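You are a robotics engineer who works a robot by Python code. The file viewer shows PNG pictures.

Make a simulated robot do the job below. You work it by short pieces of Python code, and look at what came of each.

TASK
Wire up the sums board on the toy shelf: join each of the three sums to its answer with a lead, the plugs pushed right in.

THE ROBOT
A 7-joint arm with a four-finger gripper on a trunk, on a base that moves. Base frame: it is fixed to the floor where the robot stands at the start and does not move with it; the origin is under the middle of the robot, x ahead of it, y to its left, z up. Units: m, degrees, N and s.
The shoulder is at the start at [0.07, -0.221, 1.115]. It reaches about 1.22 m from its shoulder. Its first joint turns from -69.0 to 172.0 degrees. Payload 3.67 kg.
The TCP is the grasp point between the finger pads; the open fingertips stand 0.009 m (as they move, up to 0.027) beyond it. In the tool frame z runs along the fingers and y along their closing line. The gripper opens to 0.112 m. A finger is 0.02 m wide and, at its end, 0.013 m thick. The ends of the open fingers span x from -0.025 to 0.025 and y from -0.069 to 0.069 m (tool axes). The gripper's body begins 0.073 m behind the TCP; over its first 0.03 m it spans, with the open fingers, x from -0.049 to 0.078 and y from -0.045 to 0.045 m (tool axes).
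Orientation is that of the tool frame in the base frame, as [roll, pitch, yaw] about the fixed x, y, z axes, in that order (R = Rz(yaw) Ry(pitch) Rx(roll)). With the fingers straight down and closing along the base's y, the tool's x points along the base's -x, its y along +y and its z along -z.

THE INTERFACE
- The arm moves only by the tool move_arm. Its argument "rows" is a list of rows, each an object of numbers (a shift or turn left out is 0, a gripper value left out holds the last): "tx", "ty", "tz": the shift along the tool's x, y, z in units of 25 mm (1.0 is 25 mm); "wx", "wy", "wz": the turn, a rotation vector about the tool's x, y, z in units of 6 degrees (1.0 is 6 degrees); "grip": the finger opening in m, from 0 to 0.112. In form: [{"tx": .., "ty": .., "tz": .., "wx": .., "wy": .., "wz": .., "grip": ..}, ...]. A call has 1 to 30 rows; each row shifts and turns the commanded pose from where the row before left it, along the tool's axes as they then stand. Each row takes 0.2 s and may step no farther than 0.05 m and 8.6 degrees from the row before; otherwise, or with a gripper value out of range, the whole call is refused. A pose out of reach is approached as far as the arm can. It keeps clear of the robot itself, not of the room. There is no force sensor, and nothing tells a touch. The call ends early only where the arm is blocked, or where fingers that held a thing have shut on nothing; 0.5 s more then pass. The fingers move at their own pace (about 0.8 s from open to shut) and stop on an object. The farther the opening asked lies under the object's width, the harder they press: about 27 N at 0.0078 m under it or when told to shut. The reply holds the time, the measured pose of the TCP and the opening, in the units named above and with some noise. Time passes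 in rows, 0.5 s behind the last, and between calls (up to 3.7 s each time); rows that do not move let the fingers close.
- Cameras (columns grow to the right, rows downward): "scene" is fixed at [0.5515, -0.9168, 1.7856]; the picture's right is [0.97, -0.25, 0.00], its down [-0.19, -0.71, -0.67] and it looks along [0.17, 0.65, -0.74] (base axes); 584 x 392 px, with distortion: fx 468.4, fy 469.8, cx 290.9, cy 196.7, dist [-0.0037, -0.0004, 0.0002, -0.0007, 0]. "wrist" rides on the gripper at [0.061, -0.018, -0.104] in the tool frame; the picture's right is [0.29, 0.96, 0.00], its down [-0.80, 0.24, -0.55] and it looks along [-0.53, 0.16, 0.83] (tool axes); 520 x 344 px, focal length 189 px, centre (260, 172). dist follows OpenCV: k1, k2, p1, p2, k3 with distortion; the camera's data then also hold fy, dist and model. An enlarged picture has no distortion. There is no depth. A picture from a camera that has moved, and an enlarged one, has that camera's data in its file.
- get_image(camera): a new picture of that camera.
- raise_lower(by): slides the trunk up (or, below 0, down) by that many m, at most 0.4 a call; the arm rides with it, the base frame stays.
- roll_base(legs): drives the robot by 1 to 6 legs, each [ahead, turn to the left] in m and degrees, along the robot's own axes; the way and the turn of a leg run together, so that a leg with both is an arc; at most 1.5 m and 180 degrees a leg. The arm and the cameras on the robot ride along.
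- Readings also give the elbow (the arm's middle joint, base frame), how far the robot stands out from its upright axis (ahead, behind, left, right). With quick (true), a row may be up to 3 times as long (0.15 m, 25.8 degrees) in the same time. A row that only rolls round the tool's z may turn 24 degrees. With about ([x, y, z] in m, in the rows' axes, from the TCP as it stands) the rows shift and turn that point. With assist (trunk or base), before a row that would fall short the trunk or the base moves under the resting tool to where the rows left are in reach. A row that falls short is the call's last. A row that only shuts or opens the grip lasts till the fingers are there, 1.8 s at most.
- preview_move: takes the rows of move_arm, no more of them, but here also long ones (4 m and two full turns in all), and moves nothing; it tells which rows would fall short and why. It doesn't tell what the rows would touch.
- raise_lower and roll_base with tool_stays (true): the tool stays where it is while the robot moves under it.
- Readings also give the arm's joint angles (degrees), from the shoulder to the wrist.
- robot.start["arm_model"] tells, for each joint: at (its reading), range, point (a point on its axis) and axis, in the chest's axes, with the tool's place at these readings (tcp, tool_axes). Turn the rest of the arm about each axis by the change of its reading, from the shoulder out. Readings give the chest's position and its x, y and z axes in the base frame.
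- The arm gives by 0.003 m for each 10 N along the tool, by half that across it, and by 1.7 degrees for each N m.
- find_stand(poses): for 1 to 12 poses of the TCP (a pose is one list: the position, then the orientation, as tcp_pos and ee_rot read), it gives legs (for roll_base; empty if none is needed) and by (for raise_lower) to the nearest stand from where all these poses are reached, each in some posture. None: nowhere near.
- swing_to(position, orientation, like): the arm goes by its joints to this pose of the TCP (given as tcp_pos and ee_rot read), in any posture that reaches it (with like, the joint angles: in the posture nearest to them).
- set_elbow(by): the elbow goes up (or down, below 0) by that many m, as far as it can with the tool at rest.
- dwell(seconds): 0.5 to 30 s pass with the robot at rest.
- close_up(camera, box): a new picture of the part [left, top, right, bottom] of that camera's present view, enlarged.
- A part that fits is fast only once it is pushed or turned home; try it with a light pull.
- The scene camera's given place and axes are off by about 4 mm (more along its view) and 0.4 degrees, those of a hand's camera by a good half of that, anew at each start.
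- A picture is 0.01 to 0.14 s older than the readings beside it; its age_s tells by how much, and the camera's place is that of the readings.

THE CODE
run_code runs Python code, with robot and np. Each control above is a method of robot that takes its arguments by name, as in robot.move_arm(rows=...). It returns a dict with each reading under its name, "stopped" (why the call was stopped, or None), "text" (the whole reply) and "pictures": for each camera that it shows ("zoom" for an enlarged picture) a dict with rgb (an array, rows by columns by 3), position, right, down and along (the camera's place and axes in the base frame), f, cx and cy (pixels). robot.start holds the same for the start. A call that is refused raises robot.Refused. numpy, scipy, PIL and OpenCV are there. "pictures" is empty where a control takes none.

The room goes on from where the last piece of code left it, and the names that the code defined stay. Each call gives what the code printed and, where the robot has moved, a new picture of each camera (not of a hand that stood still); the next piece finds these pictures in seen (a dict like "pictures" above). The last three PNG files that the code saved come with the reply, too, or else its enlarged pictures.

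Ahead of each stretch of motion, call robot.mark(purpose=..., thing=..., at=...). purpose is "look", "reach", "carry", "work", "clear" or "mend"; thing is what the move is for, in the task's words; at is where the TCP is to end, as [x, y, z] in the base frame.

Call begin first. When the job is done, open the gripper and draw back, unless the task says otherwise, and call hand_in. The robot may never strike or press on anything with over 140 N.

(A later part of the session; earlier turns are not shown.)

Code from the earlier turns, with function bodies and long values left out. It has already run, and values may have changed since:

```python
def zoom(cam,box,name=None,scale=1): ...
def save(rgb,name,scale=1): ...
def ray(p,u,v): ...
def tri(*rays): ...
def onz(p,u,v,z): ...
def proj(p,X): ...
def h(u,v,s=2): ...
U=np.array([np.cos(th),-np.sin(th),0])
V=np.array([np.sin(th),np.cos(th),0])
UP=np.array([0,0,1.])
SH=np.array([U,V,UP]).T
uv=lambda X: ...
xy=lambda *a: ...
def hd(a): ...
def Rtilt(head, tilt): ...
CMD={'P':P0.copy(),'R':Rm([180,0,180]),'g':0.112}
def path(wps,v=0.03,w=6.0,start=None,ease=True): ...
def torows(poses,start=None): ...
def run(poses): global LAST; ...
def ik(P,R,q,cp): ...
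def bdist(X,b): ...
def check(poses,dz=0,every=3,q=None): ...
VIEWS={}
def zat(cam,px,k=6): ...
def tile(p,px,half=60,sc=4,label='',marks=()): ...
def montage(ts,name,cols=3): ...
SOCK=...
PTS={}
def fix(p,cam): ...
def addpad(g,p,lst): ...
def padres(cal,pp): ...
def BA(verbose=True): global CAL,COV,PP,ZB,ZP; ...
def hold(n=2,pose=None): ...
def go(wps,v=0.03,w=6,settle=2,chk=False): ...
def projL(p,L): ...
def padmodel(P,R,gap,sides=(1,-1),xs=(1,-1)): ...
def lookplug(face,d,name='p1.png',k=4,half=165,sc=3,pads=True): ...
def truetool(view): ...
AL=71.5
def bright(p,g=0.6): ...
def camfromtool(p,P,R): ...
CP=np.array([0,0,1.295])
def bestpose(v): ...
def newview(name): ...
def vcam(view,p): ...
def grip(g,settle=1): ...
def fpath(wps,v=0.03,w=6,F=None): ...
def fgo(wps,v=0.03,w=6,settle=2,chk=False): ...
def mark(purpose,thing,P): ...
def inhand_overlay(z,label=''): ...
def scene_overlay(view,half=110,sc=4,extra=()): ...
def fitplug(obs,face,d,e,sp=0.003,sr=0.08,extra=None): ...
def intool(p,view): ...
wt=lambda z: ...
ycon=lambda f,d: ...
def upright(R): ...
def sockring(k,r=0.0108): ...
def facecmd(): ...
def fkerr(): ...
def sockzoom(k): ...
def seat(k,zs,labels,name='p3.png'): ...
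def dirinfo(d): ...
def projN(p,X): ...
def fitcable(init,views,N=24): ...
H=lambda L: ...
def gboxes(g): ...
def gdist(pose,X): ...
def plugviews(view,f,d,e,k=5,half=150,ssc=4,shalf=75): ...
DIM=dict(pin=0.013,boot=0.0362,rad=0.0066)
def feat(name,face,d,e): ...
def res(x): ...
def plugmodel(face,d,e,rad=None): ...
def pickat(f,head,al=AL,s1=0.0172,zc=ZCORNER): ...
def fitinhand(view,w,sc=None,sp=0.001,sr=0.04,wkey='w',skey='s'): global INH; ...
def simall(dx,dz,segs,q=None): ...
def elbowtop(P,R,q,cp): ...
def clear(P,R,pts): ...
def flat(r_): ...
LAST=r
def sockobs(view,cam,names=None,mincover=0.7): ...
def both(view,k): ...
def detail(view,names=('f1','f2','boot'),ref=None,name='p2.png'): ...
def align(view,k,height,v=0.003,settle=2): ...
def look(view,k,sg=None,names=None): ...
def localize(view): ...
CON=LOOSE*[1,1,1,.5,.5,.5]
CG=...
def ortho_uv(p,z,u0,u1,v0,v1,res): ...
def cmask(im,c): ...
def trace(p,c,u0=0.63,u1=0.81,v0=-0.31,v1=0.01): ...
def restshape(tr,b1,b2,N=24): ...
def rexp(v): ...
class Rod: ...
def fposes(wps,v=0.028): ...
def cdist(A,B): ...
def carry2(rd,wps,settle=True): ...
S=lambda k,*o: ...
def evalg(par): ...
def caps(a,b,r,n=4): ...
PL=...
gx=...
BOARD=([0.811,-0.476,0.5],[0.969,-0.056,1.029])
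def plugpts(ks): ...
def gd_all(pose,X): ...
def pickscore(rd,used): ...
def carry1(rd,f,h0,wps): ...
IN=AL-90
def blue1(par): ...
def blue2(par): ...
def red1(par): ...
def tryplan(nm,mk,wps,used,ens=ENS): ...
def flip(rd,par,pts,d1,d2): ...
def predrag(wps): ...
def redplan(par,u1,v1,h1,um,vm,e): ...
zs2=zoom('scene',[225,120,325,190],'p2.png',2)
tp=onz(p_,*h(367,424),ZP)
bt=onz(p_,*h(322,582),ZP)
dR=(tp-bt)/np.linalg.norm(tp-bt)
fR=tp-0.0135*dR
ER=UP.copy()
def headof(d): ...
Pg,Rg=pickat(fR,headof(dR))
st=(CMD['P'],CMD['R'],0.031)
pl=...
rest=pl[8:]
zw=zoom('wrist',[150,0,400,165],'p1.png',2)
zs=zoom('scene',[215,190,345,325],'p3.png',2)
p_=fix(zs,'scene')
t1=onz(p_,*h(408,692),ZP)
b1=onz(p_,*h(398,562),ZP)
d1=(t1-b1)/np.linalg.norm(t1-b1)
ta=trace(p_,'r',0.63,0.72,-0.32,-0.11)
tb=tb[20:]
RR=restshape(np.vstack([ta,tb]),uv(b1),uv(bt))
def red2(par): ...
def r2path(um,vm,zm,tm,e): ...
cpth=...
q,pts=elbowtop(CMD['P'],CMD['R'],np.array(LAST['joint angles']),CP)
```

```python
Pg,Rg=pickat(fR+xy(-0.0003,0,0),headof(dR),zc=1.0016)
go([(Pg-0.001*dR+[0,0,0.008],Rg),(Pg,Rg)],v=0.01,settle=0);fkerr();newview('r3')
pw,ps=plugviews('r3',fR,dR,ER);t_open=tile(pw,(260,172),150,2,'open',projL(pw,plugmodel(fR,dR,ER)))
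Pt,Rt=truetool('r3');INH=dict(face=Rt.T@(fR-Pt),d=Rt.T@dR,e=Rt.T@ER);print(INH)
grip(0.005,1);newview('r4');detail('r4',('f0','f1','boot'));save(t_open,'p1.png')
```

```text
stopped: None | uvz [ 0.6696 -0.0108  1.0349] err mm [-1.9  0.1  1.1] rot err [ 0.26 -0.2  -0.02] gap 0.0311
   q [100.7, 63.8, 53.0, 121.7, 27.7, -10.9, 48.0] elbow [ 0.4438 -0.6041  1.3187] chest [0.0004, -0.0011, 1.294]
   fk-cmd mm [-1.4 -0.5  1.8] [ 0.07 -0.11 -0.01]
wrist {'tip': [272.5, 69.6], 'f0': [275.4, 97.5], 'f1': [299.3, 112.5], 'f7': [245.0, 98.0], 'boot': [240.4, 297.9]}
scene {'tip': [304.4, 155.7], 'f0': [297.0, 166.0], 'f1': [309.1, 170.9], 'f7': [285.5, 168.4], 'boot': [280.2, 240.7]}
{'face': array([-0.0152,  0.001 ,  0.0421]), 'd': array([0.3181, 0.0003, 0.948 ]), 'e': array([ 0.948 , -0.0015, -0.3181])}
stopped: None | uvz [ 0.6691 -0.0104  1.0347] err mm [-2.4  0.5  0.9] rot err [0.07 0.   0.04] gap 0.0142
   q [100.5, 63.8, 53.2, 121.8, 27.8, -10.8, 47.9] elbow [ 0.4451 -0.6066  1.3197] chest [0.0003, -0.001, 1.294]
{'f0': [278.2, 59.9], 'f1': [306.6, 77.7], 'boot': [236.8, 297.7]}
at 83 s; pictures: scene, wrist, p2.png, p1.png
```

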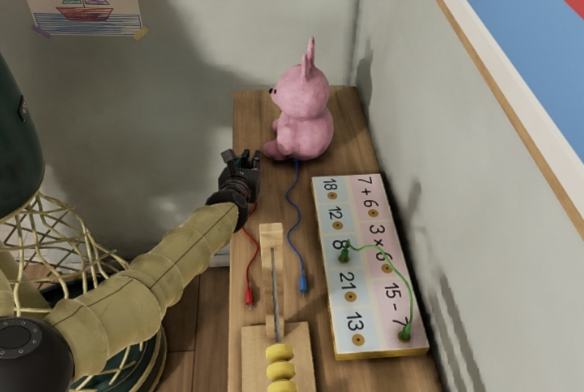

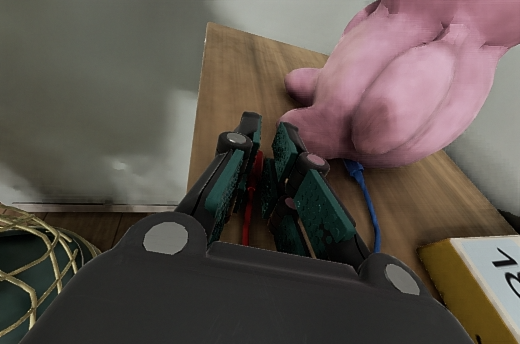

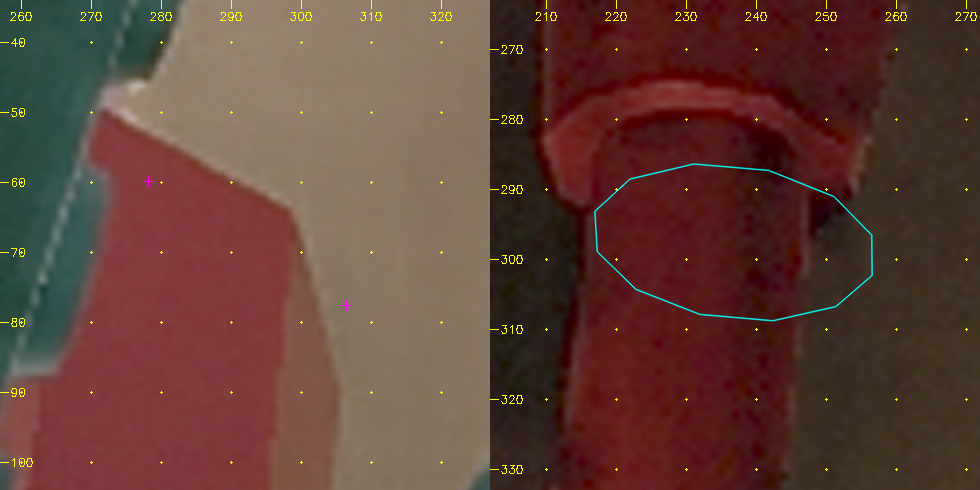

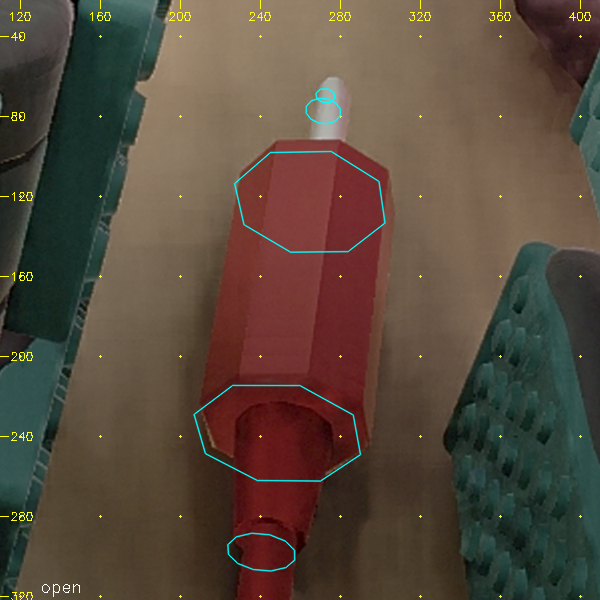

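```python
fitinhand('r4',dict(f0=(271,49),f1=(298.5,64),f2=(305.5,90),boot=(231.5,286)),sp=0.0008,sr=np.array([.04,.02,.1]),wkey='d')
Rins=upright(Rtilt(-27,IN));f0=facecmd()
pl=fpath([(f0+xy(0,-0.008,0.02),Rtilt(-12,AL-3)),(xy(.73,-.085,1.078),Rtilt(-15,28)),(SOCK['18']+xy(-.022,-.012,.042),Rins),(SOCK['18']+[0,0,0.0135+0.004],Rins)],v=0.026)
PLX=np.vstack([PL,[(0.80,0.045,1.26,0.022),(0.818,0.118,1.26,0.022)]])
def plushclear(poses):
    q=np.array(LAST['joint angles']);out=[]
    for P,R,g in poses:
        q,pts,e=ik(P,R,q,CP);FA=np.array([pts[5]*(1-t)+pts[3]*t for t in np.linspace(0,1,20)])
        out.append((round(float((gd_all((P,R,g),PLX[:,:3]@SH.T)-PLX[:,3]).min()),3),round(float((np.linalg.norm(FA[:,None]-PLX[:,:3]@SH.T,axis=-1)-PLX[:,3]).min()-0.042),3)))
    return out
full=pl+[(SOCK['18']-Rins@INH['face'],Rins,0.03)];pc=plushclear(full);print(pc);check(full,every=4)
assert min(min(p) for p in pc)>0.012
mark('carry','red lead, plug to the answer 18',full[-1][0])
run(pl+hold(2,pl[-1]));fkerr();off=look('r5','18');detail('r5',('f0','f1','f2','boot'))
```

```text
res [-0.8 -0.5  1.   0.9 -0.2 -0.1  0.4  0.2] sd [0.0004 0.0002 0.0006 0.0133 0.0122 0.024 ]
{'face': array([-0.0141, -0.0002,  0.043 ]), 'd': array([ 0.3222, -0.0075,  0.9466]), 'e': array([ 0.9452, -0.0539, -0.3221])}
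[(0.027, 0.223), (0.041, 0.235), (0.047, 0.246), (0.055, 0.244), (0.063, 0.236), (0.072, 0.227), (0.08, 0.216), (0.084, 0.202), (0.084, 0.185), (0.083, 0.167), (0.072, 0.148), (0.058, 0.128), (0.043, 0.109), (0.036, 0.09), (0.031, 0.074), (0.029, 0.058), (0.032, 0.048), (0.034, 0.04), (0.034, 0.029)]
0 [ 0.672 -0.015  1.048] [106.  63.  48. 122.  27. -10.  51.] el [ 0.44 -0.6   1.34] {'post': 0.1, 'abacus': 0.101, 'wall': 0.275} 
4 [ 0.695 -0.063  1.106] [143.  40.  13. 122.  25. -15.  73.] el [ 0.43 -0.48  1.59] {'post': 0.12, 'abacus': 0.131, 'wall': 0.252} 
8 [ 0.738 -0.096  1.123] [148.  13.  -1. 114.  25. -28.  88.] el [ 0.43 -0.26  1.7 ] {'post': 0.189, 'abacus': 0.201, 'wall': 0.206} 
12 [ 0.79  -0.108  1.119] [140.  -9. -11. 101.  21. -44. 104.] el [ 0.44 -0.07  1.67] {'post': 0.268, 'abacus': 0.279, 'wall': 0.135} 
16 [ 0.853 -0.1    1.094] [128. -19. -21.  84.  15. -59. 117.] el [0.49 0.02 1.57] {'post': 0.308, 'abacus': 0.316, 'wall': 0.046} 
18 [ 0.861 -0.094  1.065] [125. -19. -21.  82.  15. -58. 118.] el [0.5  0.03 1.55] {'post': 0.317, 'abacus': 0.325, 'wall': 0.038} 
stopped: None | uvz [ 0.8593 -0.0935  1.0836] err mm [-1.9  0.8  0.7] rot err [ 0.21 -0.   -0.14] gap 0.0142
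   q [128.2, -13.2, -12.9, 82.5, 3.9, -58.5, 125.4] elbow [ 0.5021 -0.0186  1.581 ] chest [0.0005, -0.0008, 1.2951]
   fk-cmd mm [-2.9 -0.6  1.4] [ 0.08  0.03 -0.07]
r5 18 [266.6 178.9] r 0.0110 cover 0.53 used
r5 7+6 [265.7 178.6] r 0.0111 cover 1.00 used
   loc [-1.1  1.   0.5  0.  -0.2 -0.3] res [-0.4  0.1  0.2 -0.1]
tip-socket mm [-2.74  0.64  5.12] dir [-0.0013  0.0021 -1.    ]
wrist {'tip': [257.5, 90.6], 'f0': [258.5, 117.7], 'f1': [283.5, 131.8], 'f2': [288.2, 152.7], 'f4': [242.5, 169.4], 'boot': [226.6, 318.4]}
scene {'tip': [289.0, 221.1], 'f0': [297.2, 183.0], 'f1': [308.3, 190.1], 'f2': [309.8, 200.6], 'f4': [286.2, 208.7], 'boot': [299.1, 125.7]}
{'f0': [270.1, 48.4], 'f1': [299.7, 65.1], 'f2': [305.3, 89.9], 'boot': [232.2, 286.4]}
at 88 s; pictures: scene, wrist, p1.png, p2.png
```

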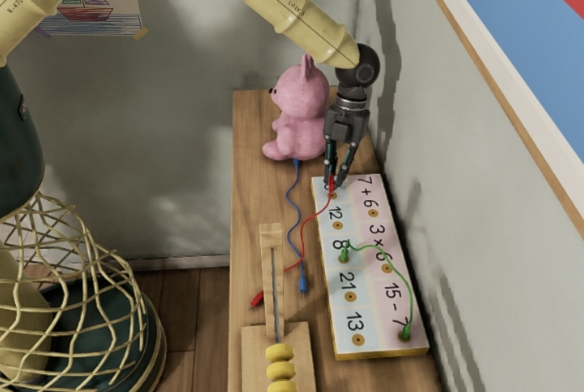

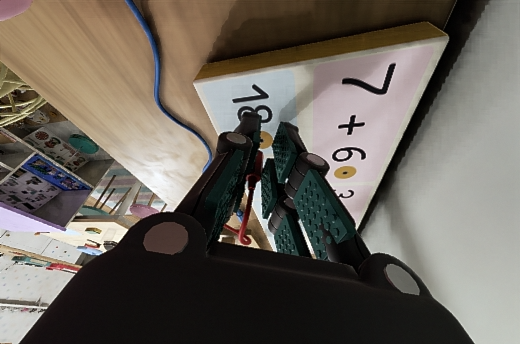

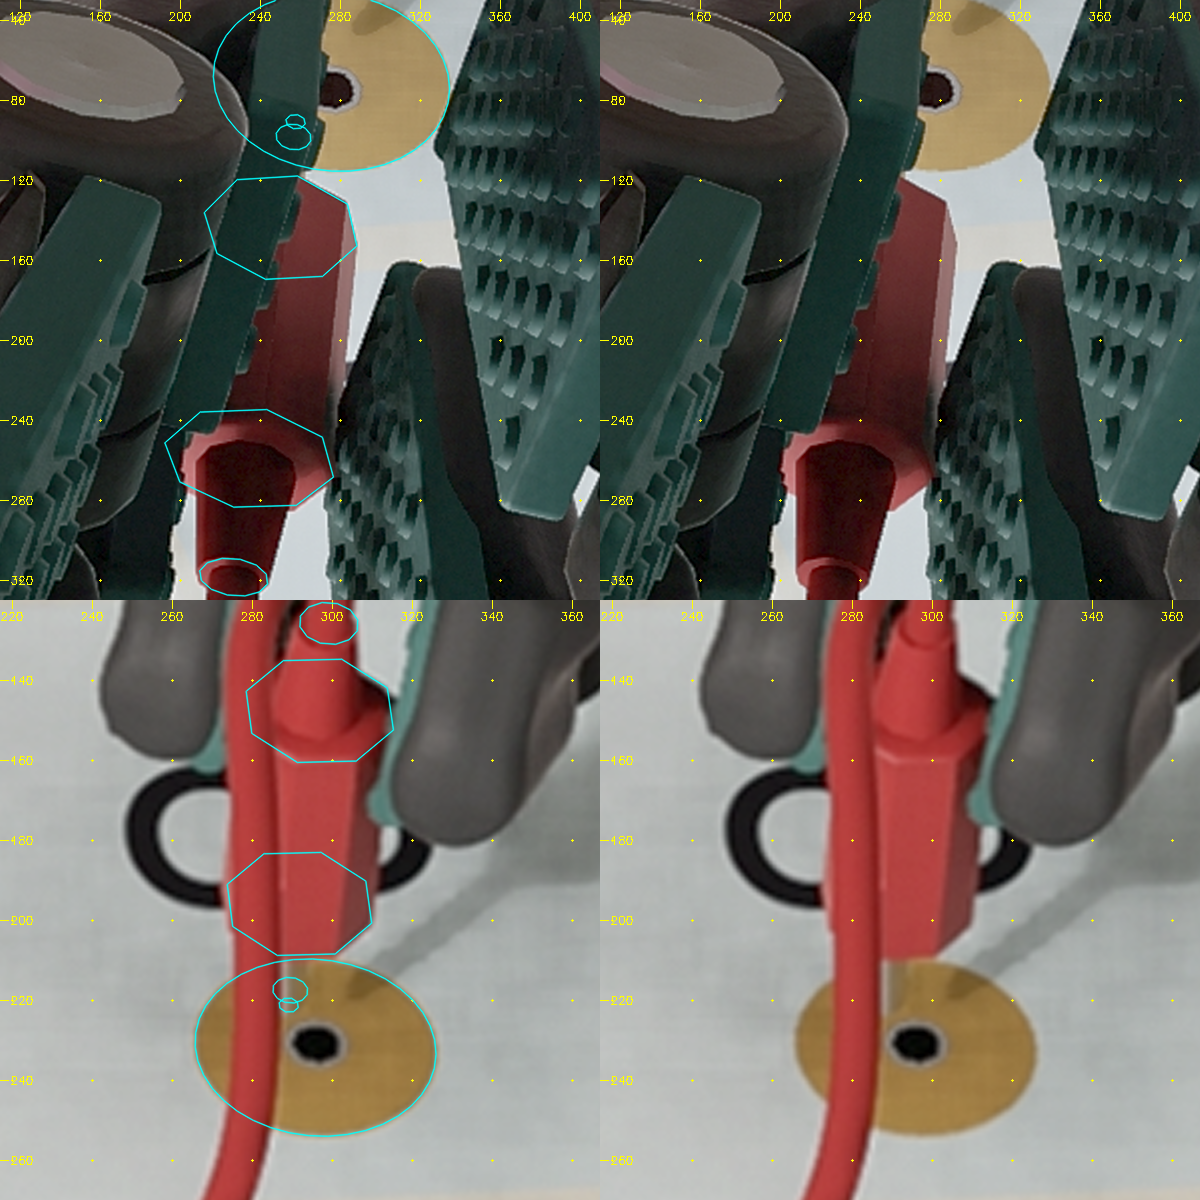

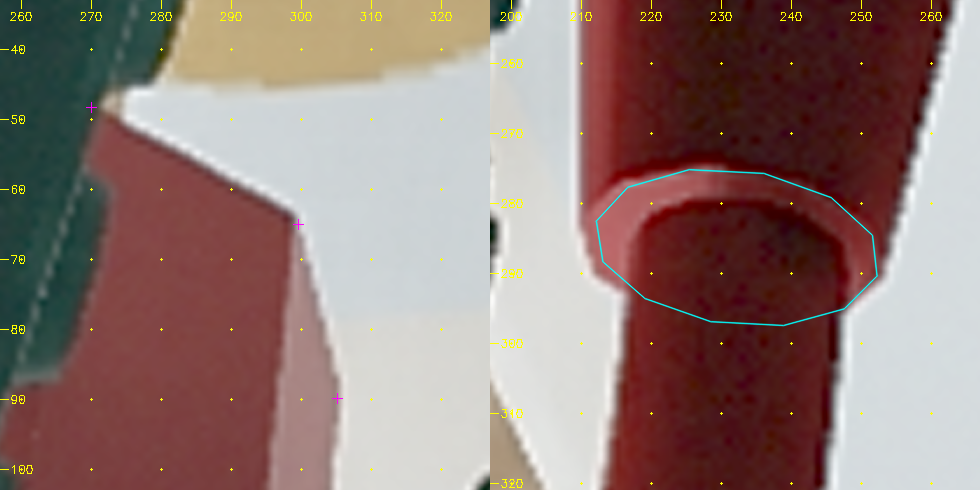

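```python
mark('work','red lead, plug into the answer 18',SOCK['18']-CMD['R']@INH['face'])
fgo([(facecmd()-off+xy(0,0.0002,0.0015),None)],v=0.003);fkerr()
off=look('r6','18',np.array([.002]*3+[.0015]*3))
```

```text
stopped: None | uvz [ 0.8622 -0.0955  1.0818] err mm [-1.7 -0.8  2.6] rot err [ 0.21 -0.   -0.14] gap 0.0142
   q [127.7, -13.1, -13.0, 81.9, 3.8, -58.6, 125.4] elbow [ 0.5055 -0.0203  1.5764] chest [0.0003, -0.0008, 1.2951]
   fk-cmd mm [-2.3 -0.4  2.1] [ 0.03 -0.04 -0.15]
r6 18 [258.  174.3] r 0.0110 cover 0.47 used
r6 7+6 [263.9 176.8] r 0.0112 cover 1.00 used
   loc [-0.8  0.7  1.1 -0.1 -0.  -0. ] res [-0.1 -0.   0.1  0. ]
tip-socket mm [ 0.58 -0.02  2.5 ] dir [-0.0016  0.0015 -1.    ]
wrist {'tip': [257.5, 90.6], 'f0': [258.5, 117.7], 'f1': [283.5, 131.8], 'f2': [288.2, 152.7], 'f4': [242.5, 169.4], 'boot': [226.6, 318.4]}
scene {'tip': [289.1, 220.8], 'f0': [297.2, 183.1], 'f1': [308.3, 190.2], 'f2': [309.8, 200.6], 'f4': [286.5, 208.6], 'boot': [299.4, 126.6]}
at 89 s; pictures: scene, wrist, p1.png
```

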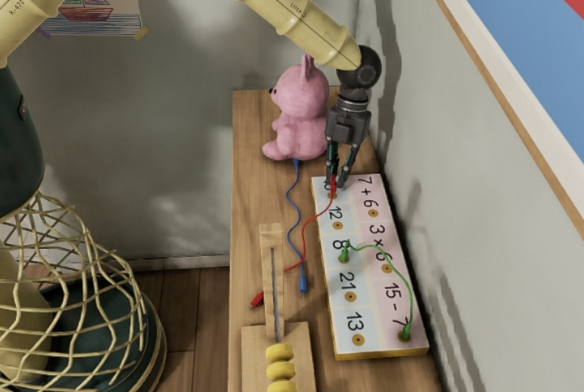

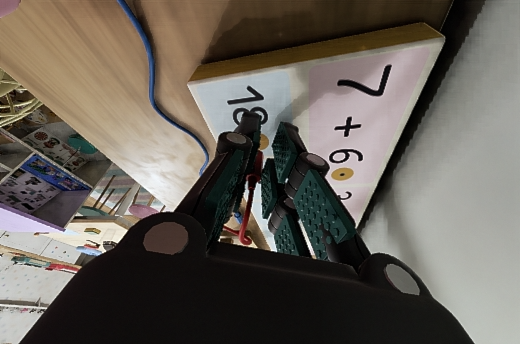

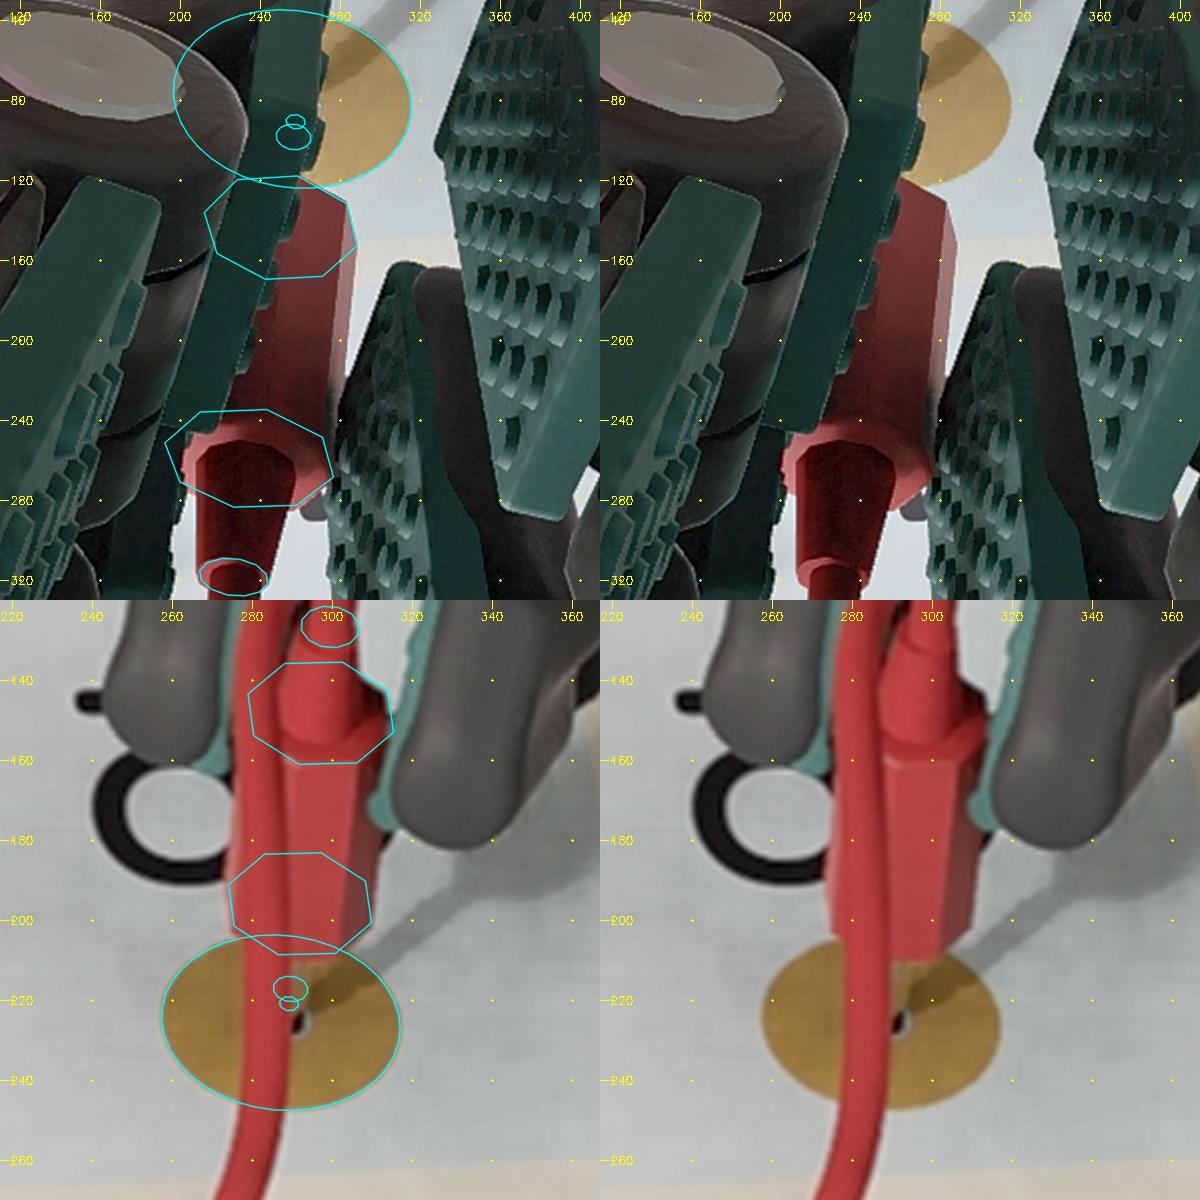

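```python
def insert(tag,k,off,over=0.0052):
    f0=facecmd();lat=-off*[0.8,0.8,0]
    fgo([(f0+lat-[0,0,max(off[2]*0.6,0.0005)],None),(f0+lat-[0,0,off[2]+0.006],None)],v=0.0028,settle=1);fkerr()
    o=look(tag+'a',k,CON)
    if o[2]>-0.003: print('NOT ENTERED');return None
    home=f0+lat-[0,0,off[2]+DIM['pin']]
    fgo([(home-[0,0,over],None)],v=0.003,settle=1);fkerr();o=look(tag+'b',k,CON);return home
home=insert('r7','18',xy(0.0005,-0.0003,0.0021))
```

```text
stopped: None | uvz [ 0.8618 -0.0953  1.0727] err mm [-1.8 -0.8  1.6] rot err [ 0.21 -0.1  -0.14] gap 0.0142
   q [127.0, -13.2, -13.1, 81.8, 3.9, -58.2, 125.6] elbow [ 0.5063 -0.0174  1.574 ] chest [0.0002, -0.0008, 1.2951]
   fk-cmd mm [-2.1 -0.5  1.5] [ 0.1  -0.19 -0.07]
r7a 18 [266.2 176.9] r 0.0108 cover 0.42 used
r7a 7+6 [264.9 174.9] r 0.0111 cover 1.00 used
   loc [-0.7  1.6  1.9 -0.1 -0.   0.2] res [-0.  -0.1  0.   0.2]
tip-socket mm [ 0.12  0.88 -4.98] dir [-0.004  -0.0015 -1.    ]
wrist {'tip': [257.5, 90.6], 'f0': [258.5, 117.7], 'f1': [283.5, 131.8], 'f2': [288.2, 152.7], 'f4': [242.5, 169.4], 'boot': [226.6, 318.4]}
scene {'tip': [289.0, 220.8], 'f0': [297.2, 183.0], 'f1': [308.3, 190.1], 'f2': [309.7, 200.6], 'f4': [286.4, 208.6], 'boot': [299.5, 126.4]}
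stopped: None | uvz [ 0.8617 -0.0939  1.065 ] err mm [-1.8  0.6  6.6] rot err [ 0.07 -0.51  0.05] gap 0.0142
   q [126.2, -13.4, -13.3, 81.5, 4.0, -58.0, 125.9] elbow [ 0.5151 -0.0182  1.568 ] chest [-0.0009, 0.0004, 1.2945]
   fk-cmd mm [-1.7  0.   5.7] [ 0.14 -0.5   0.08]
r7b 18 [261.5 179.8] r 0.0108 cover 0.36 
r7b 7+6 [261.8 178.5] r 0.0112 cover 1.00 used
   loc [-0.6 -1.4  2.6 -0.1 -0.   0.1] res [-0.  0.]
tip-socket mm [  0.91  -2.02 -14.78] dir [-0.0047 -0.0074 -1.    ]
wrist {'tip': [257.5, 90.6], 'f0': [258.5, 117.7], 'f1': [283.5, 131.8], 'f2': [288.2, 152.7], 'f4': [242.5, 169.4], 'boot': [226.6, 318.4]}
scene {'tip': [290.2, 220.5], 'f0': [298.4, 182.9], 'f1': [309.4, 190.1], 'f2': [310.8, 200.5], 'f4': [287.6, 208.4], 'boot': [300.7, 126.9]}
at 91 s; pictures: scene, wrist, p1.png
```

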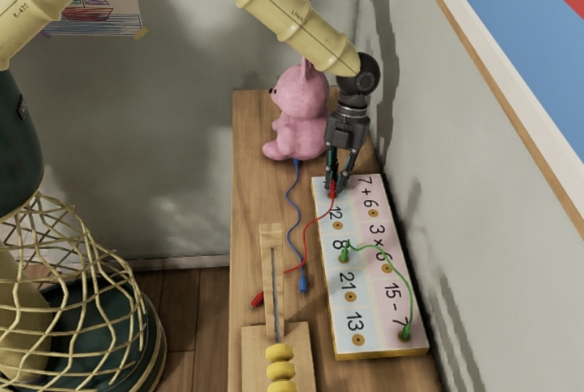

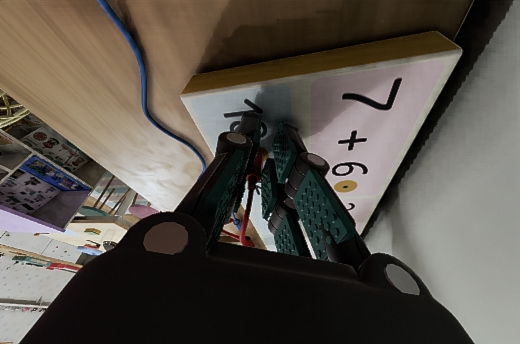

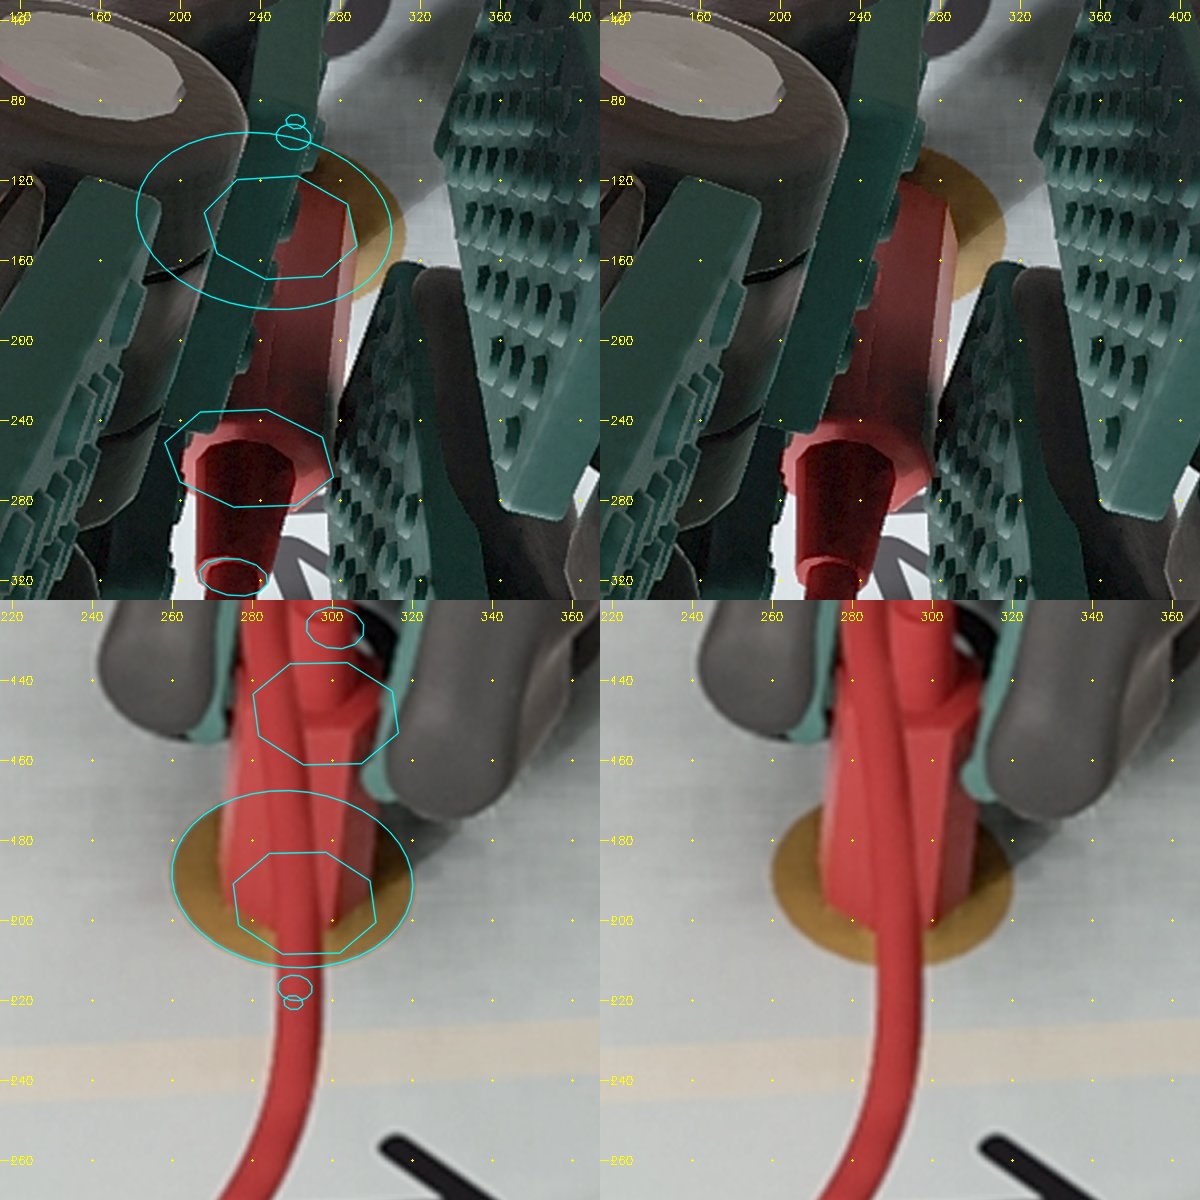

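```python
def pull(tag,k,by):
    zA=sockzoom(k);wA=zat('wrist',(258,160),5)
    fgo([(facecmd()+[0,0,by],None)],v=0.003,settle=1);fkerr();zB=sockzoom(k);wB=zat('wrist',(258,160),5);ts=[]
    for z,l in((zA,'pressed'),(zB,'pulled')):
        pf=bright(fix(z,'scene'),0.75);ts.append(tile(pf,proj(pf,SOCK[k])-[0,10],50,5,l,projL(pf,sockring(k,0.0068))))
    montage(ts+[tile(bright(z,0.5),(275,150),50,5) for z in(wA,wB)],'p1.png',2)
pull('r8','18',0.0061)
```

```text
stopped: None | uvz [ 0.8616 -0.0942  1.0652] err mm [-2.   0.3  0.7] rot err [ 0.24 -0.1  -0.04] gap 0.0142
   q [126.4, -13.3, -13.2, 81.7, 4.1, -57.7, 125.6] elbow [ 0.5123 -0.0145  1.5679] chest [0.0003, -0.0001, 1.2965]
   fk-cmd mm [-1.7  0.1  0.5] [ 0.06 -0.16 -0.11]
at 93 s; pictures: scene, wrist, p1.png
```

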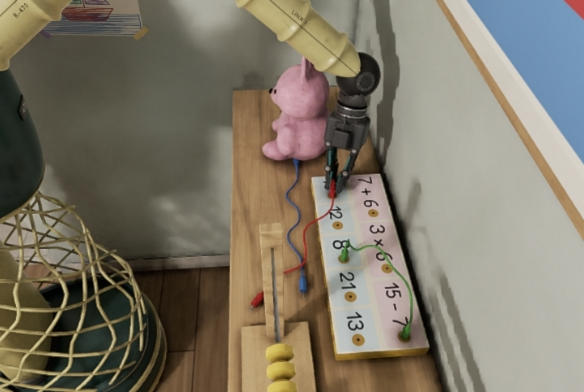

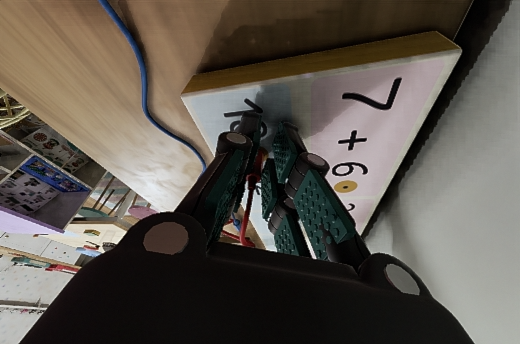

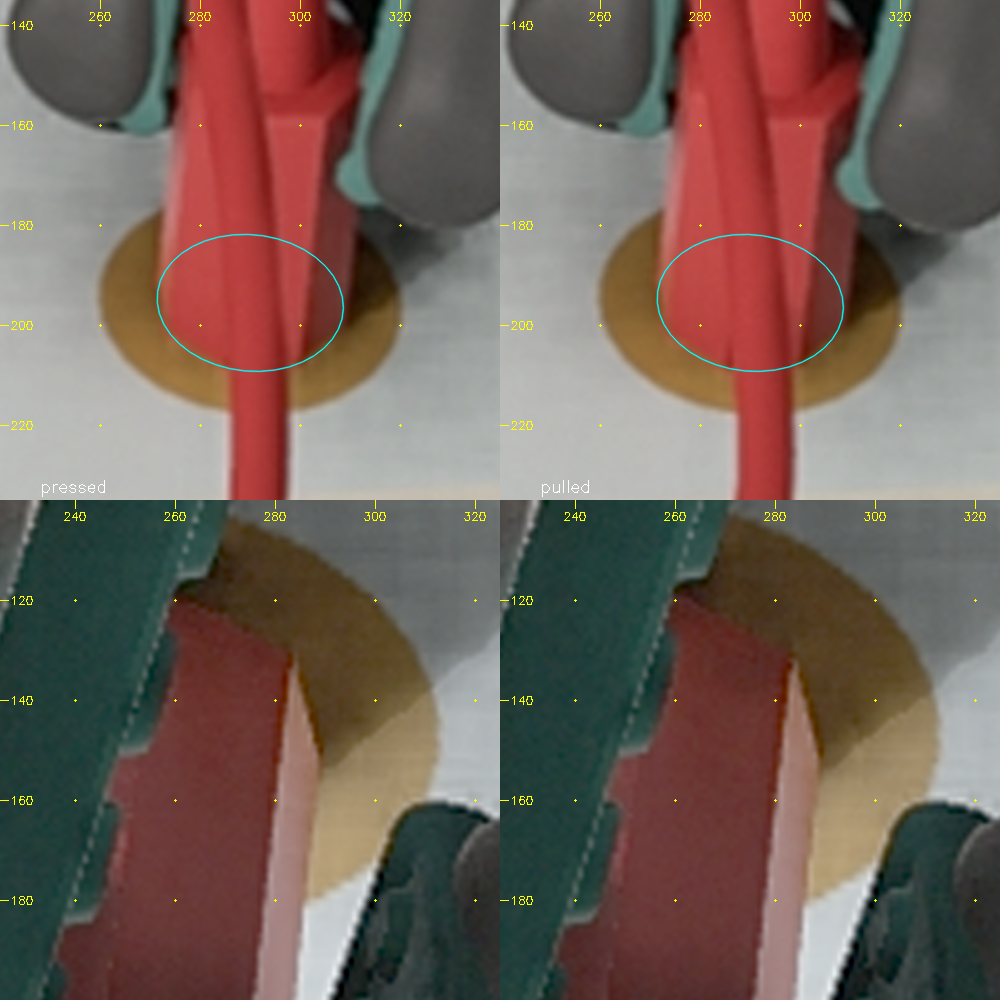

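```python
def release(eh,wps,g=0.031,v=0.028,w=7):
    P1=CMD['P']-[0,0,0.001];R1=CMD['R']
    return [(P1,R1,g)]*2+path([(P1+0.008*hd(eh)+[0,0,0.016],None)]+wps,v=v,w=w,start=(P1,R1,g))
P1=CMD['P']
pl=release(-27,[(P1+0.008*hd(-27)+[0,0,0.07],Rtilt(-27,-12)),(xy(0.85,-0.125,1.18),Rtilt(-12,-3)),(xy(0.82,-0.17,1.195),Rtilt(25,2))])
pc=plushclear(pl);print(pc);check(pl,every=4);assert min(min(p) for p in pc)>0.015
mark('clear','red lead, plug in the answer 18',pl[-1][0])
run(pl+hold(1,pl[-1]));fkerr();newview('s0');VIEWS['s0']['sg']=np.array([.002]*3+[.002]*3);sockobs('s0','wrist');localize('s0')
zs=zoom('scene',[225,160,385,320],'p1.png',2);zw=zoom('wrist',[130,30,400,240],'p2.png',2)
```

```text
[(0.036, 0.037), (0.036, 0.037), (0.035, 0.04), (0.037, 0.061), (0.044, 0.085), (0.054, 0.107), (0.053, 0.134), (0.063, 0.156), (0.074, 0.168), (0.088, 0.179), (0.1, 0.189), (0.11, 0.198), (0.12, 0.206), (0.125, 0.209)]
0 [ 0.864 -0.094  1.064] [126. -13. -13.  82.   4. -57. 126.] el [ 0.51 -0.02  1.57] {'post': 0.317, 'abacus': 0.325, 'wall': 0.036} 
4 [ 0.867 -0.087  1.129] [132. -11. -11.  83.   6. -58. 123.] el [ 0.49 -0.04  1.61] {'post': 0.325, 'abacus': 0.333, 'wall': 0.041} 
8 [ 0.843 -0.137  1.185] [142.   1.  -5.  92.   1. -51. 100.] el [ 0.45 -0.16  1.68] {'post': 0.261, 'abacus': 0.269, 'wall': 0.085} 
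12 [ 0.822 -0.168  1.195] [146.  10.  -1.  96.  -9. -50.  78.] el [ 0.44 -0.24  1.7 ] {'post': 0.219, 'abacus': 0.227, 'wall': 0.105} 
13 [ 0.82  -0.17   1.195] [146.  11.  -0.  96. -10. -50.  75.] el [ 0.44 -0.25  1.7 ] {'post': 0.215, 'abacus': 0.224, 'wall': 0.107} 
stopped: None | uvz [ 0.8195 -0.1697  1.1951] err mm [-0.5  0.3  0.1] rot err [-0.09 -0.1  -0.3 ] gap 0.0307
   q [145.9, 11.2, 0.0, 96.0, -9.8, -50.4, 75.1] elbow [ 0.4405 -0.2464  1.6969] chest [-0.0004, -0.0014, 1.2954]
   fk-cmd mm [-1.2  1.7 -1.2] [-0.06 -0.2  -0.34]
s0 18 [268.4 175.7] r 0.0110 cover 0.81 used
s0 12 [265.  176.2] r 0.0110 cover 0.89 used
s0 3x6 [262.5 177.6] r 0.0110 cover 1.00 used
s0 15-7 [266.7 177.8] r 0.0088 cover 0.33 
   loc [-0.2  0.8  0.2  0.   0.4 -0.6] res [-0.1 -0.2  0.1  0.1  0.1  0.1]
at 97 s; pictures: scene, wrist, p1.png, p2.png
```

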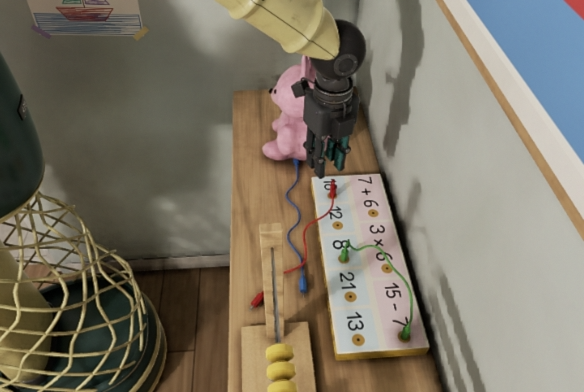

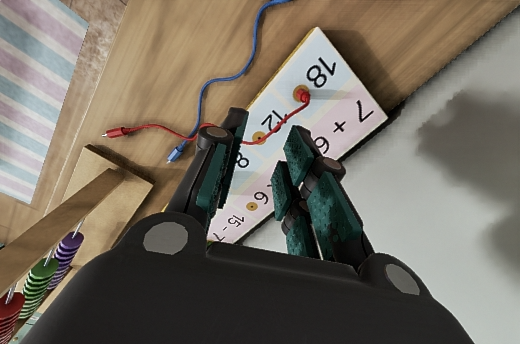

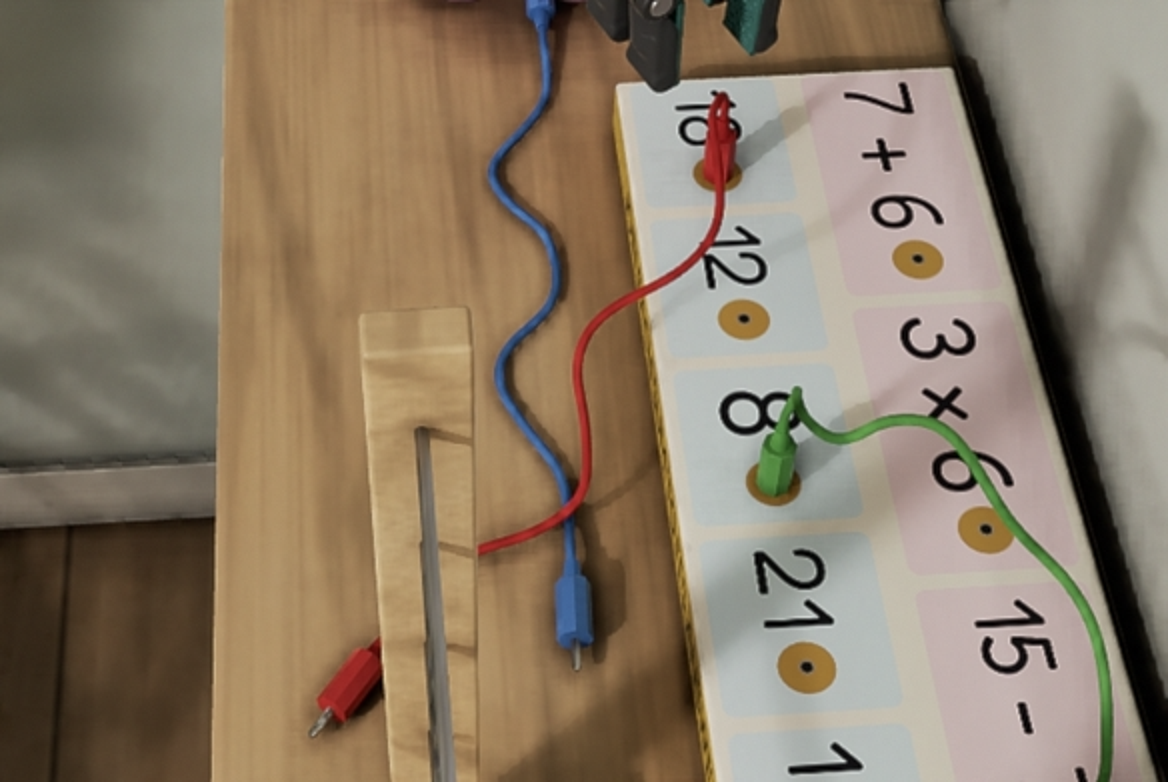

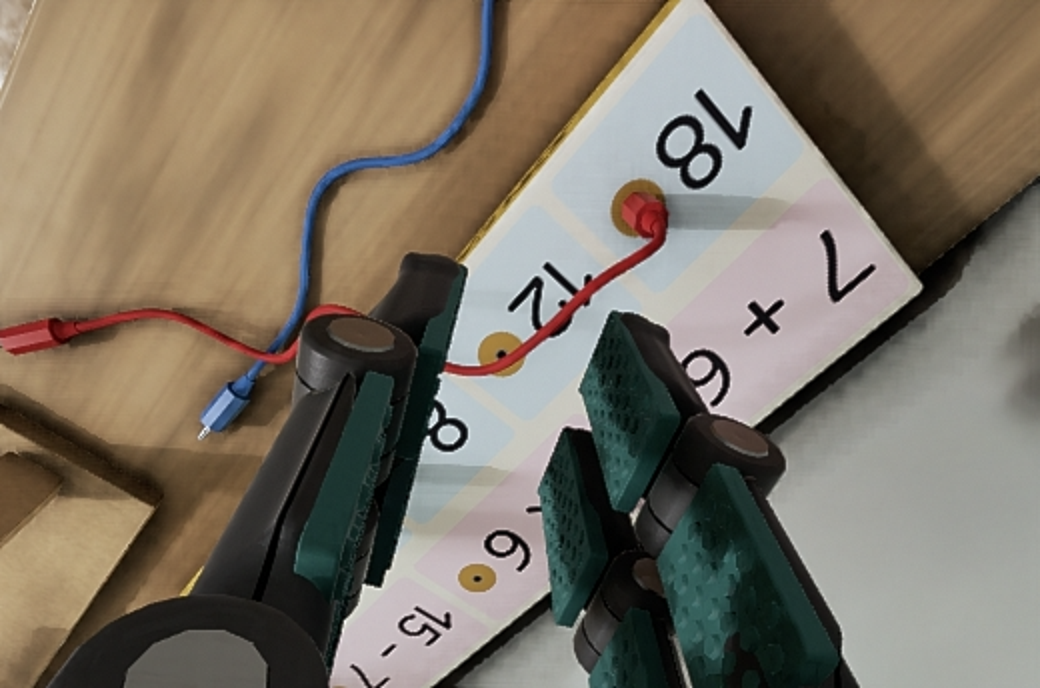

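```python
z=zat('wrist',(118,132));pw2=vcam('s0',z);save(tile(bright(pw2,.8),(260,172),130,4),'p1.png')
p_=fix(zs,'scene');pwz=vcam('s0',zw)
print(uv(onz(p_,*h(311,735),ZP)))
```

```text
[ 0.6645 -0.3746  1.0069]
at 97 s; pictures: p1.png
```

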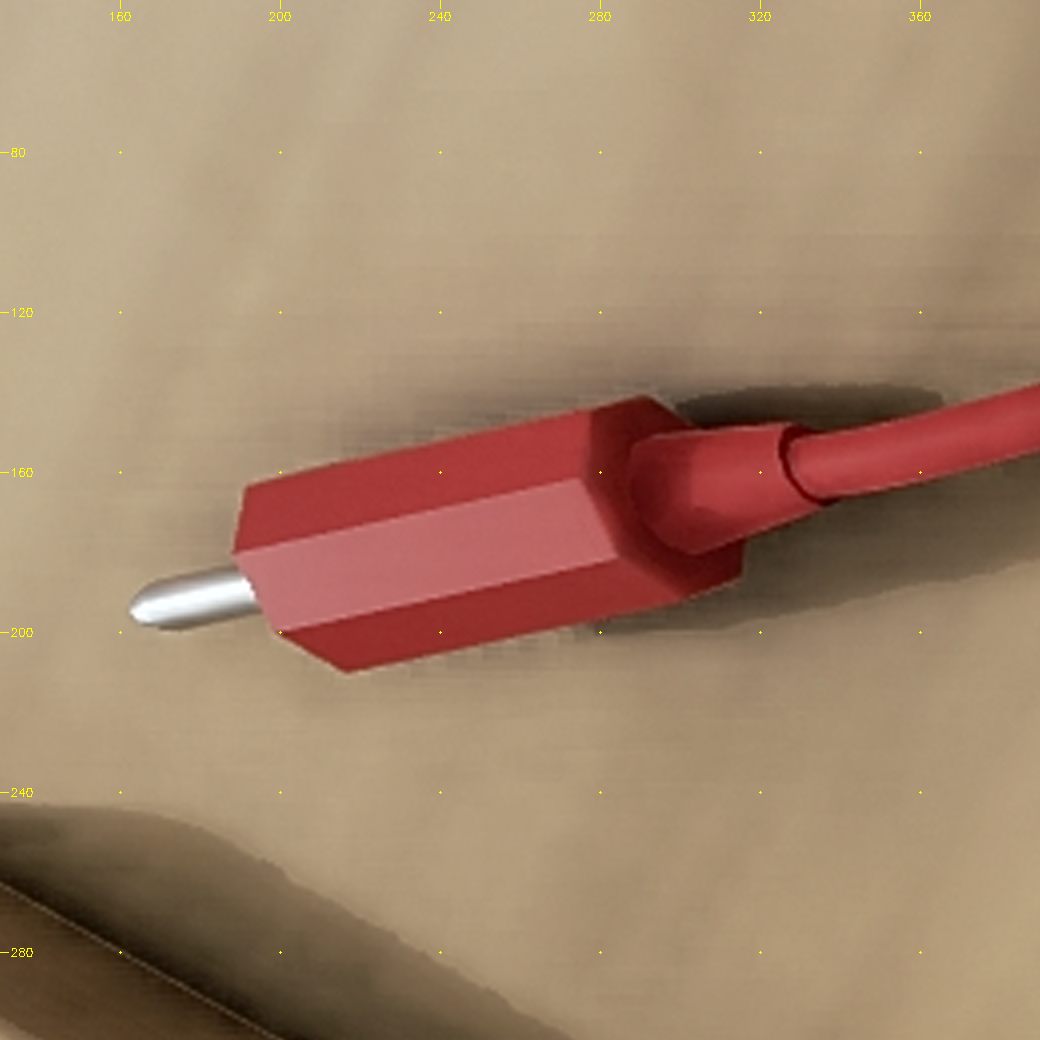

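```python
tp,e_=tri(ray(p_,*h(311,735)),ray(pw2,164,195));print(uv(tp),e_)
o,d_=ray(pw2,332,157.5);ts_=np.linspace(0.2,0.5,3000);C=o+ts_[:,None]*d_;L_=np.linalg.norm(C-tp,axis=1);i=np.where(np.diff(np.sign(L_-0.0493)))[0];print([uv(C[j]) for j in i])
bt=C[i[0]];dR=(tp-bt)/np.linalg.norm(tp-bt);print(dirinfo(dR));fR=tp-0.0135*dR
CR=fitcable([bt,xy(.73,-.30,1.02),xy(.77,-.29,1.04),xy(.775,-.24,1.06),xy(.81,-.21,1.08),xy(.84,-.17,1.10),xy(.848,-.125,1.09),SOCK['18']+[0,0,.036]],
 [(p_,H([(482,549),(530,533),(570,512),(586,465),(579,390),(590,330),(640,293),(695,260),(720,210),(724,100)])),
  (pwz,H([(110,318),(160,314),(215,335),(260,356),(290,352),(320,312),(350,311),(450,369),(495,366),(540,335),(590,288),(640,255),(661,230)]))])
print(uv(CR).round(3))
def pickrep(f,d,al,used,cables,s1=0.0172):
    P,R=pickat(f,headof(d),al,s1);pose=(P,R,0.028);G=P+gx@R.T
    print(al,'board',bdist(G,BOARD).min().round(3),'plugs',(gd_all(pose,plugpts(used)).min()-0.007).round(3),[gd_all(pose,c).min().round(3) for c in cables],'ball',uv(P-0.221*R[:,2]).round(3));return pose
B1pts=np.array([xy(0.767,v_,1.012) for v_ in(-0.35,-0.335,-0.32,-0.305,-0.28,-0.26)])
for al in(71.5,67,62): pose=pickrep(fR,dR,al,['8','18'],[CG,B1pts]);print((gd_all(pose,CR)*1000).round())
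```

```text
[ 0.6645 -0.3749  1.0074] [0. 0.]
[array([ 0.6936, -0.3351,  1.0064]), array([ 0.6809, -0.3676,  0.9616])]
heading 143.8 pitch(down) -1.2
len 0.33968829240213516 cost 8.706156012654494
[[ 0.694 -0.335  1.006]
 [ 0.702 -0.323  1.006]
 [ 0.711 -0.311  1.006]
 [ 0.722 -0.301  1.007]
 [ 0.736 -0.296  1.008]
 [ 0.75  -0.292  1.01 ]
 [ 0.764 -0.289  1.011]
 [ 0.775 -0.28   1.016]
 [ 0.777 -0.267  1.023]
 [ 0.777 -0.254  1.03 ]
 [ 0.776 -0.242  1.039]
 [ 0.777 -0.23   1.048]
 [ 0.784 -0.221  1.057]
 [ 0.796 -0.217  1.063]
 [ 0.81  -0.214  1.069]
 [ 0.823 -0.209  1.074]
 [ 0.833 -0.2    1.08 ]
 [ 0.838 -0.187  1.085]
 [ 0.838 -0.173  1.089]
 [ 0.838 -0.158  1.092]
 [ 0.839 -0.144  1.092]
 [ 0.844 -0.13   1.089]
 [ 0.848 -0.12   1.08 ]
 [ 0.849 -0.119  1.065]]
71.5 board 0.022 plugs 0.013 [np.float64(0.058), np.float64(0.005)] ball [ 0.817 -0.167  1.104]
[ 14.  15.  17.  17.  17.  20.  15.  15.   9.   1.  -2.  -3.  -6. -14. -10.   3.  -4. -13. -21. -22. -14.   0.  14.  22.]
67 board 0.029 plugs 0.03 [np.float64(0.058), np.float64(0.014)] ball [ 0.812 -0.174  1.121]
[14. 16. 20. 21. 23. 26. 20. 16. 10.  2. -3.  9.  2.  0. -1.  2.  5. -2. -6. -6.  2. 15. 29. 39.]
62 board 0.036 plugs 0.05 [np.float64(0.058), np.float64(0.022)] ball [ 0.805 -0.183  1.14 ]
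[15. 17. 23. 26. 29. 31. 26. 22. 18. 13. 10. 10. 17. 16. 16. 17. 20. 16. 13. 15. 23. 35. 49. 60.]
at 97 s; pictures: none, as the robot has not moved
```

```python
AL2=69;dR=hd(headof(dR));fR[2]=ZP;ER=UP.copy()
Pg,Rg=pickat(fR,headof(dR),AL2,0.0187)
pl=path([(xy(0.76,-0.23,1.175),Rtilt(95,28)),(Pg-0.03*dR+[0,0,0.07],Rtilt(140,62)),(Pg-0.008*dR+[0,0,0.025],Rg)],v=0.03,w=7.5)
check(pl,every=4);print([(round(gd_all(p,CG).min(),3),round(gd_all(p,CR).min(),3)) for p in pl][::2]);print(min(min(p) for p in plushclear(pl)),robot.preview_move(rows=torows(pl))['text'])
assert min(gd_all(p,CG).min() for p in pl)>0.015
mark('reach','red lead, second plug',Pg)
run(pl+hold(1,pl[-1]));fkerr();newview('s1');VIEWS['s1']['sg']=np.array([.0015]*3+[.0015]*3);sockobs('s1','wrist');localize('s1')
pw,ps=plugviews('s1',fR,dR,ER)
```

```text
0 [ 0.817 -0.172  1.195] [146.  13.   1.  95. -11. -52.  72.] el [ 0.44 -0.26  1.69] {'post': 0.212, 'abacus': 0.221, 'wall': 0.104} 
4 [ 0.793 -0.192  1.19 ] [143.  21.   7.  92. -17. -66.  49.] el [ 0.46 -0.33  1.66] {'post': 0.19, 'abacus': 0.198, 'wall': 0.084} 
8 [ 0.769 -0.219  1.18 ] [139.  26.  12.  90. -25. -78.  25.] el [ 0.48 -0.37  1.63] {'post': 0.159, 'abacus': 0.17, 'wall': 0.069} 
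12 [ 0.743 -0.256  1.16 ] [134.  25.  13.  89. -34. -92.   6.] el [ 0.51 -0.35  1.6 ] {'post': 0.129, 'abacus': 0.14, 'wall': 0.057} 
16 [ 0.717 -0.303  1.117] [129.  21.  11.  93. -49. -98. -10.] el [ 0.54 -0.31  1.57] {'post': 0.081, 'abacus': 0.092, 'wall': 0.082} 
19 [ 0.698 -0.33   1.059] [122.  18.   9.  95. -57. -98. -13.] el [ 0.57 -0.28  1.53] {'post': 0.054, 'abacus': 0.065, 'wall': 0.11} 
[(np.float64(0.121), np.float64(0.076)), (np.float64(0.114), np.float64(0.072)), (np.float64(0.107), np.float64(0.068)), (np.float64(0.1), np.float64(0.07)), (np.float64(0.096), np.float64(0.08)), (np.float64(0.092), np.float64(0.081)), (np.float64(0.087), np.float64(0.082)), (np.float64(0.074), np.float64(0.086)), (np.float64(0.061), np.float64(0.059)), (np.float64(0.058), np.float64(0.018))]
0.131 every row is in reach
stopped: None | uvz [ 0.6987 -0.3303  1.0598] err mm [ 1.  -0.8  0.5] rot err [0.19 0.   0.27] gap 0.0307
   q [122.6, 18.3, 8.8, 95.3, -57.0, -98.1, -12.3] elbow [ 0.5701 -0.2801  1.5318] chest [-0.0002, -0.0015, 1.2955]
   fk-cmd mm [-0.9  0.1 -0.6] [ 0.14 -0.12  0.26]
   loc [0. 0. 0. 0. 0. 0.] res []
wrist {'tip': [273.9, 76.0], 'f0': [273.3, 106.2], 'f1': [294.6, 118.4], 'f7': [246.9, 106.2], 'boot': [238.5, 285.5]}
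scene {'tip': [246.0, 254.1], 'f0': [270.3, 210.3], 'f1': [258.1, 206.1], 'f7': [283.2, 221.0], 'boot': [337.1, 136.8]}
at 101 s; pictures: scene, wrist, p1.png
```

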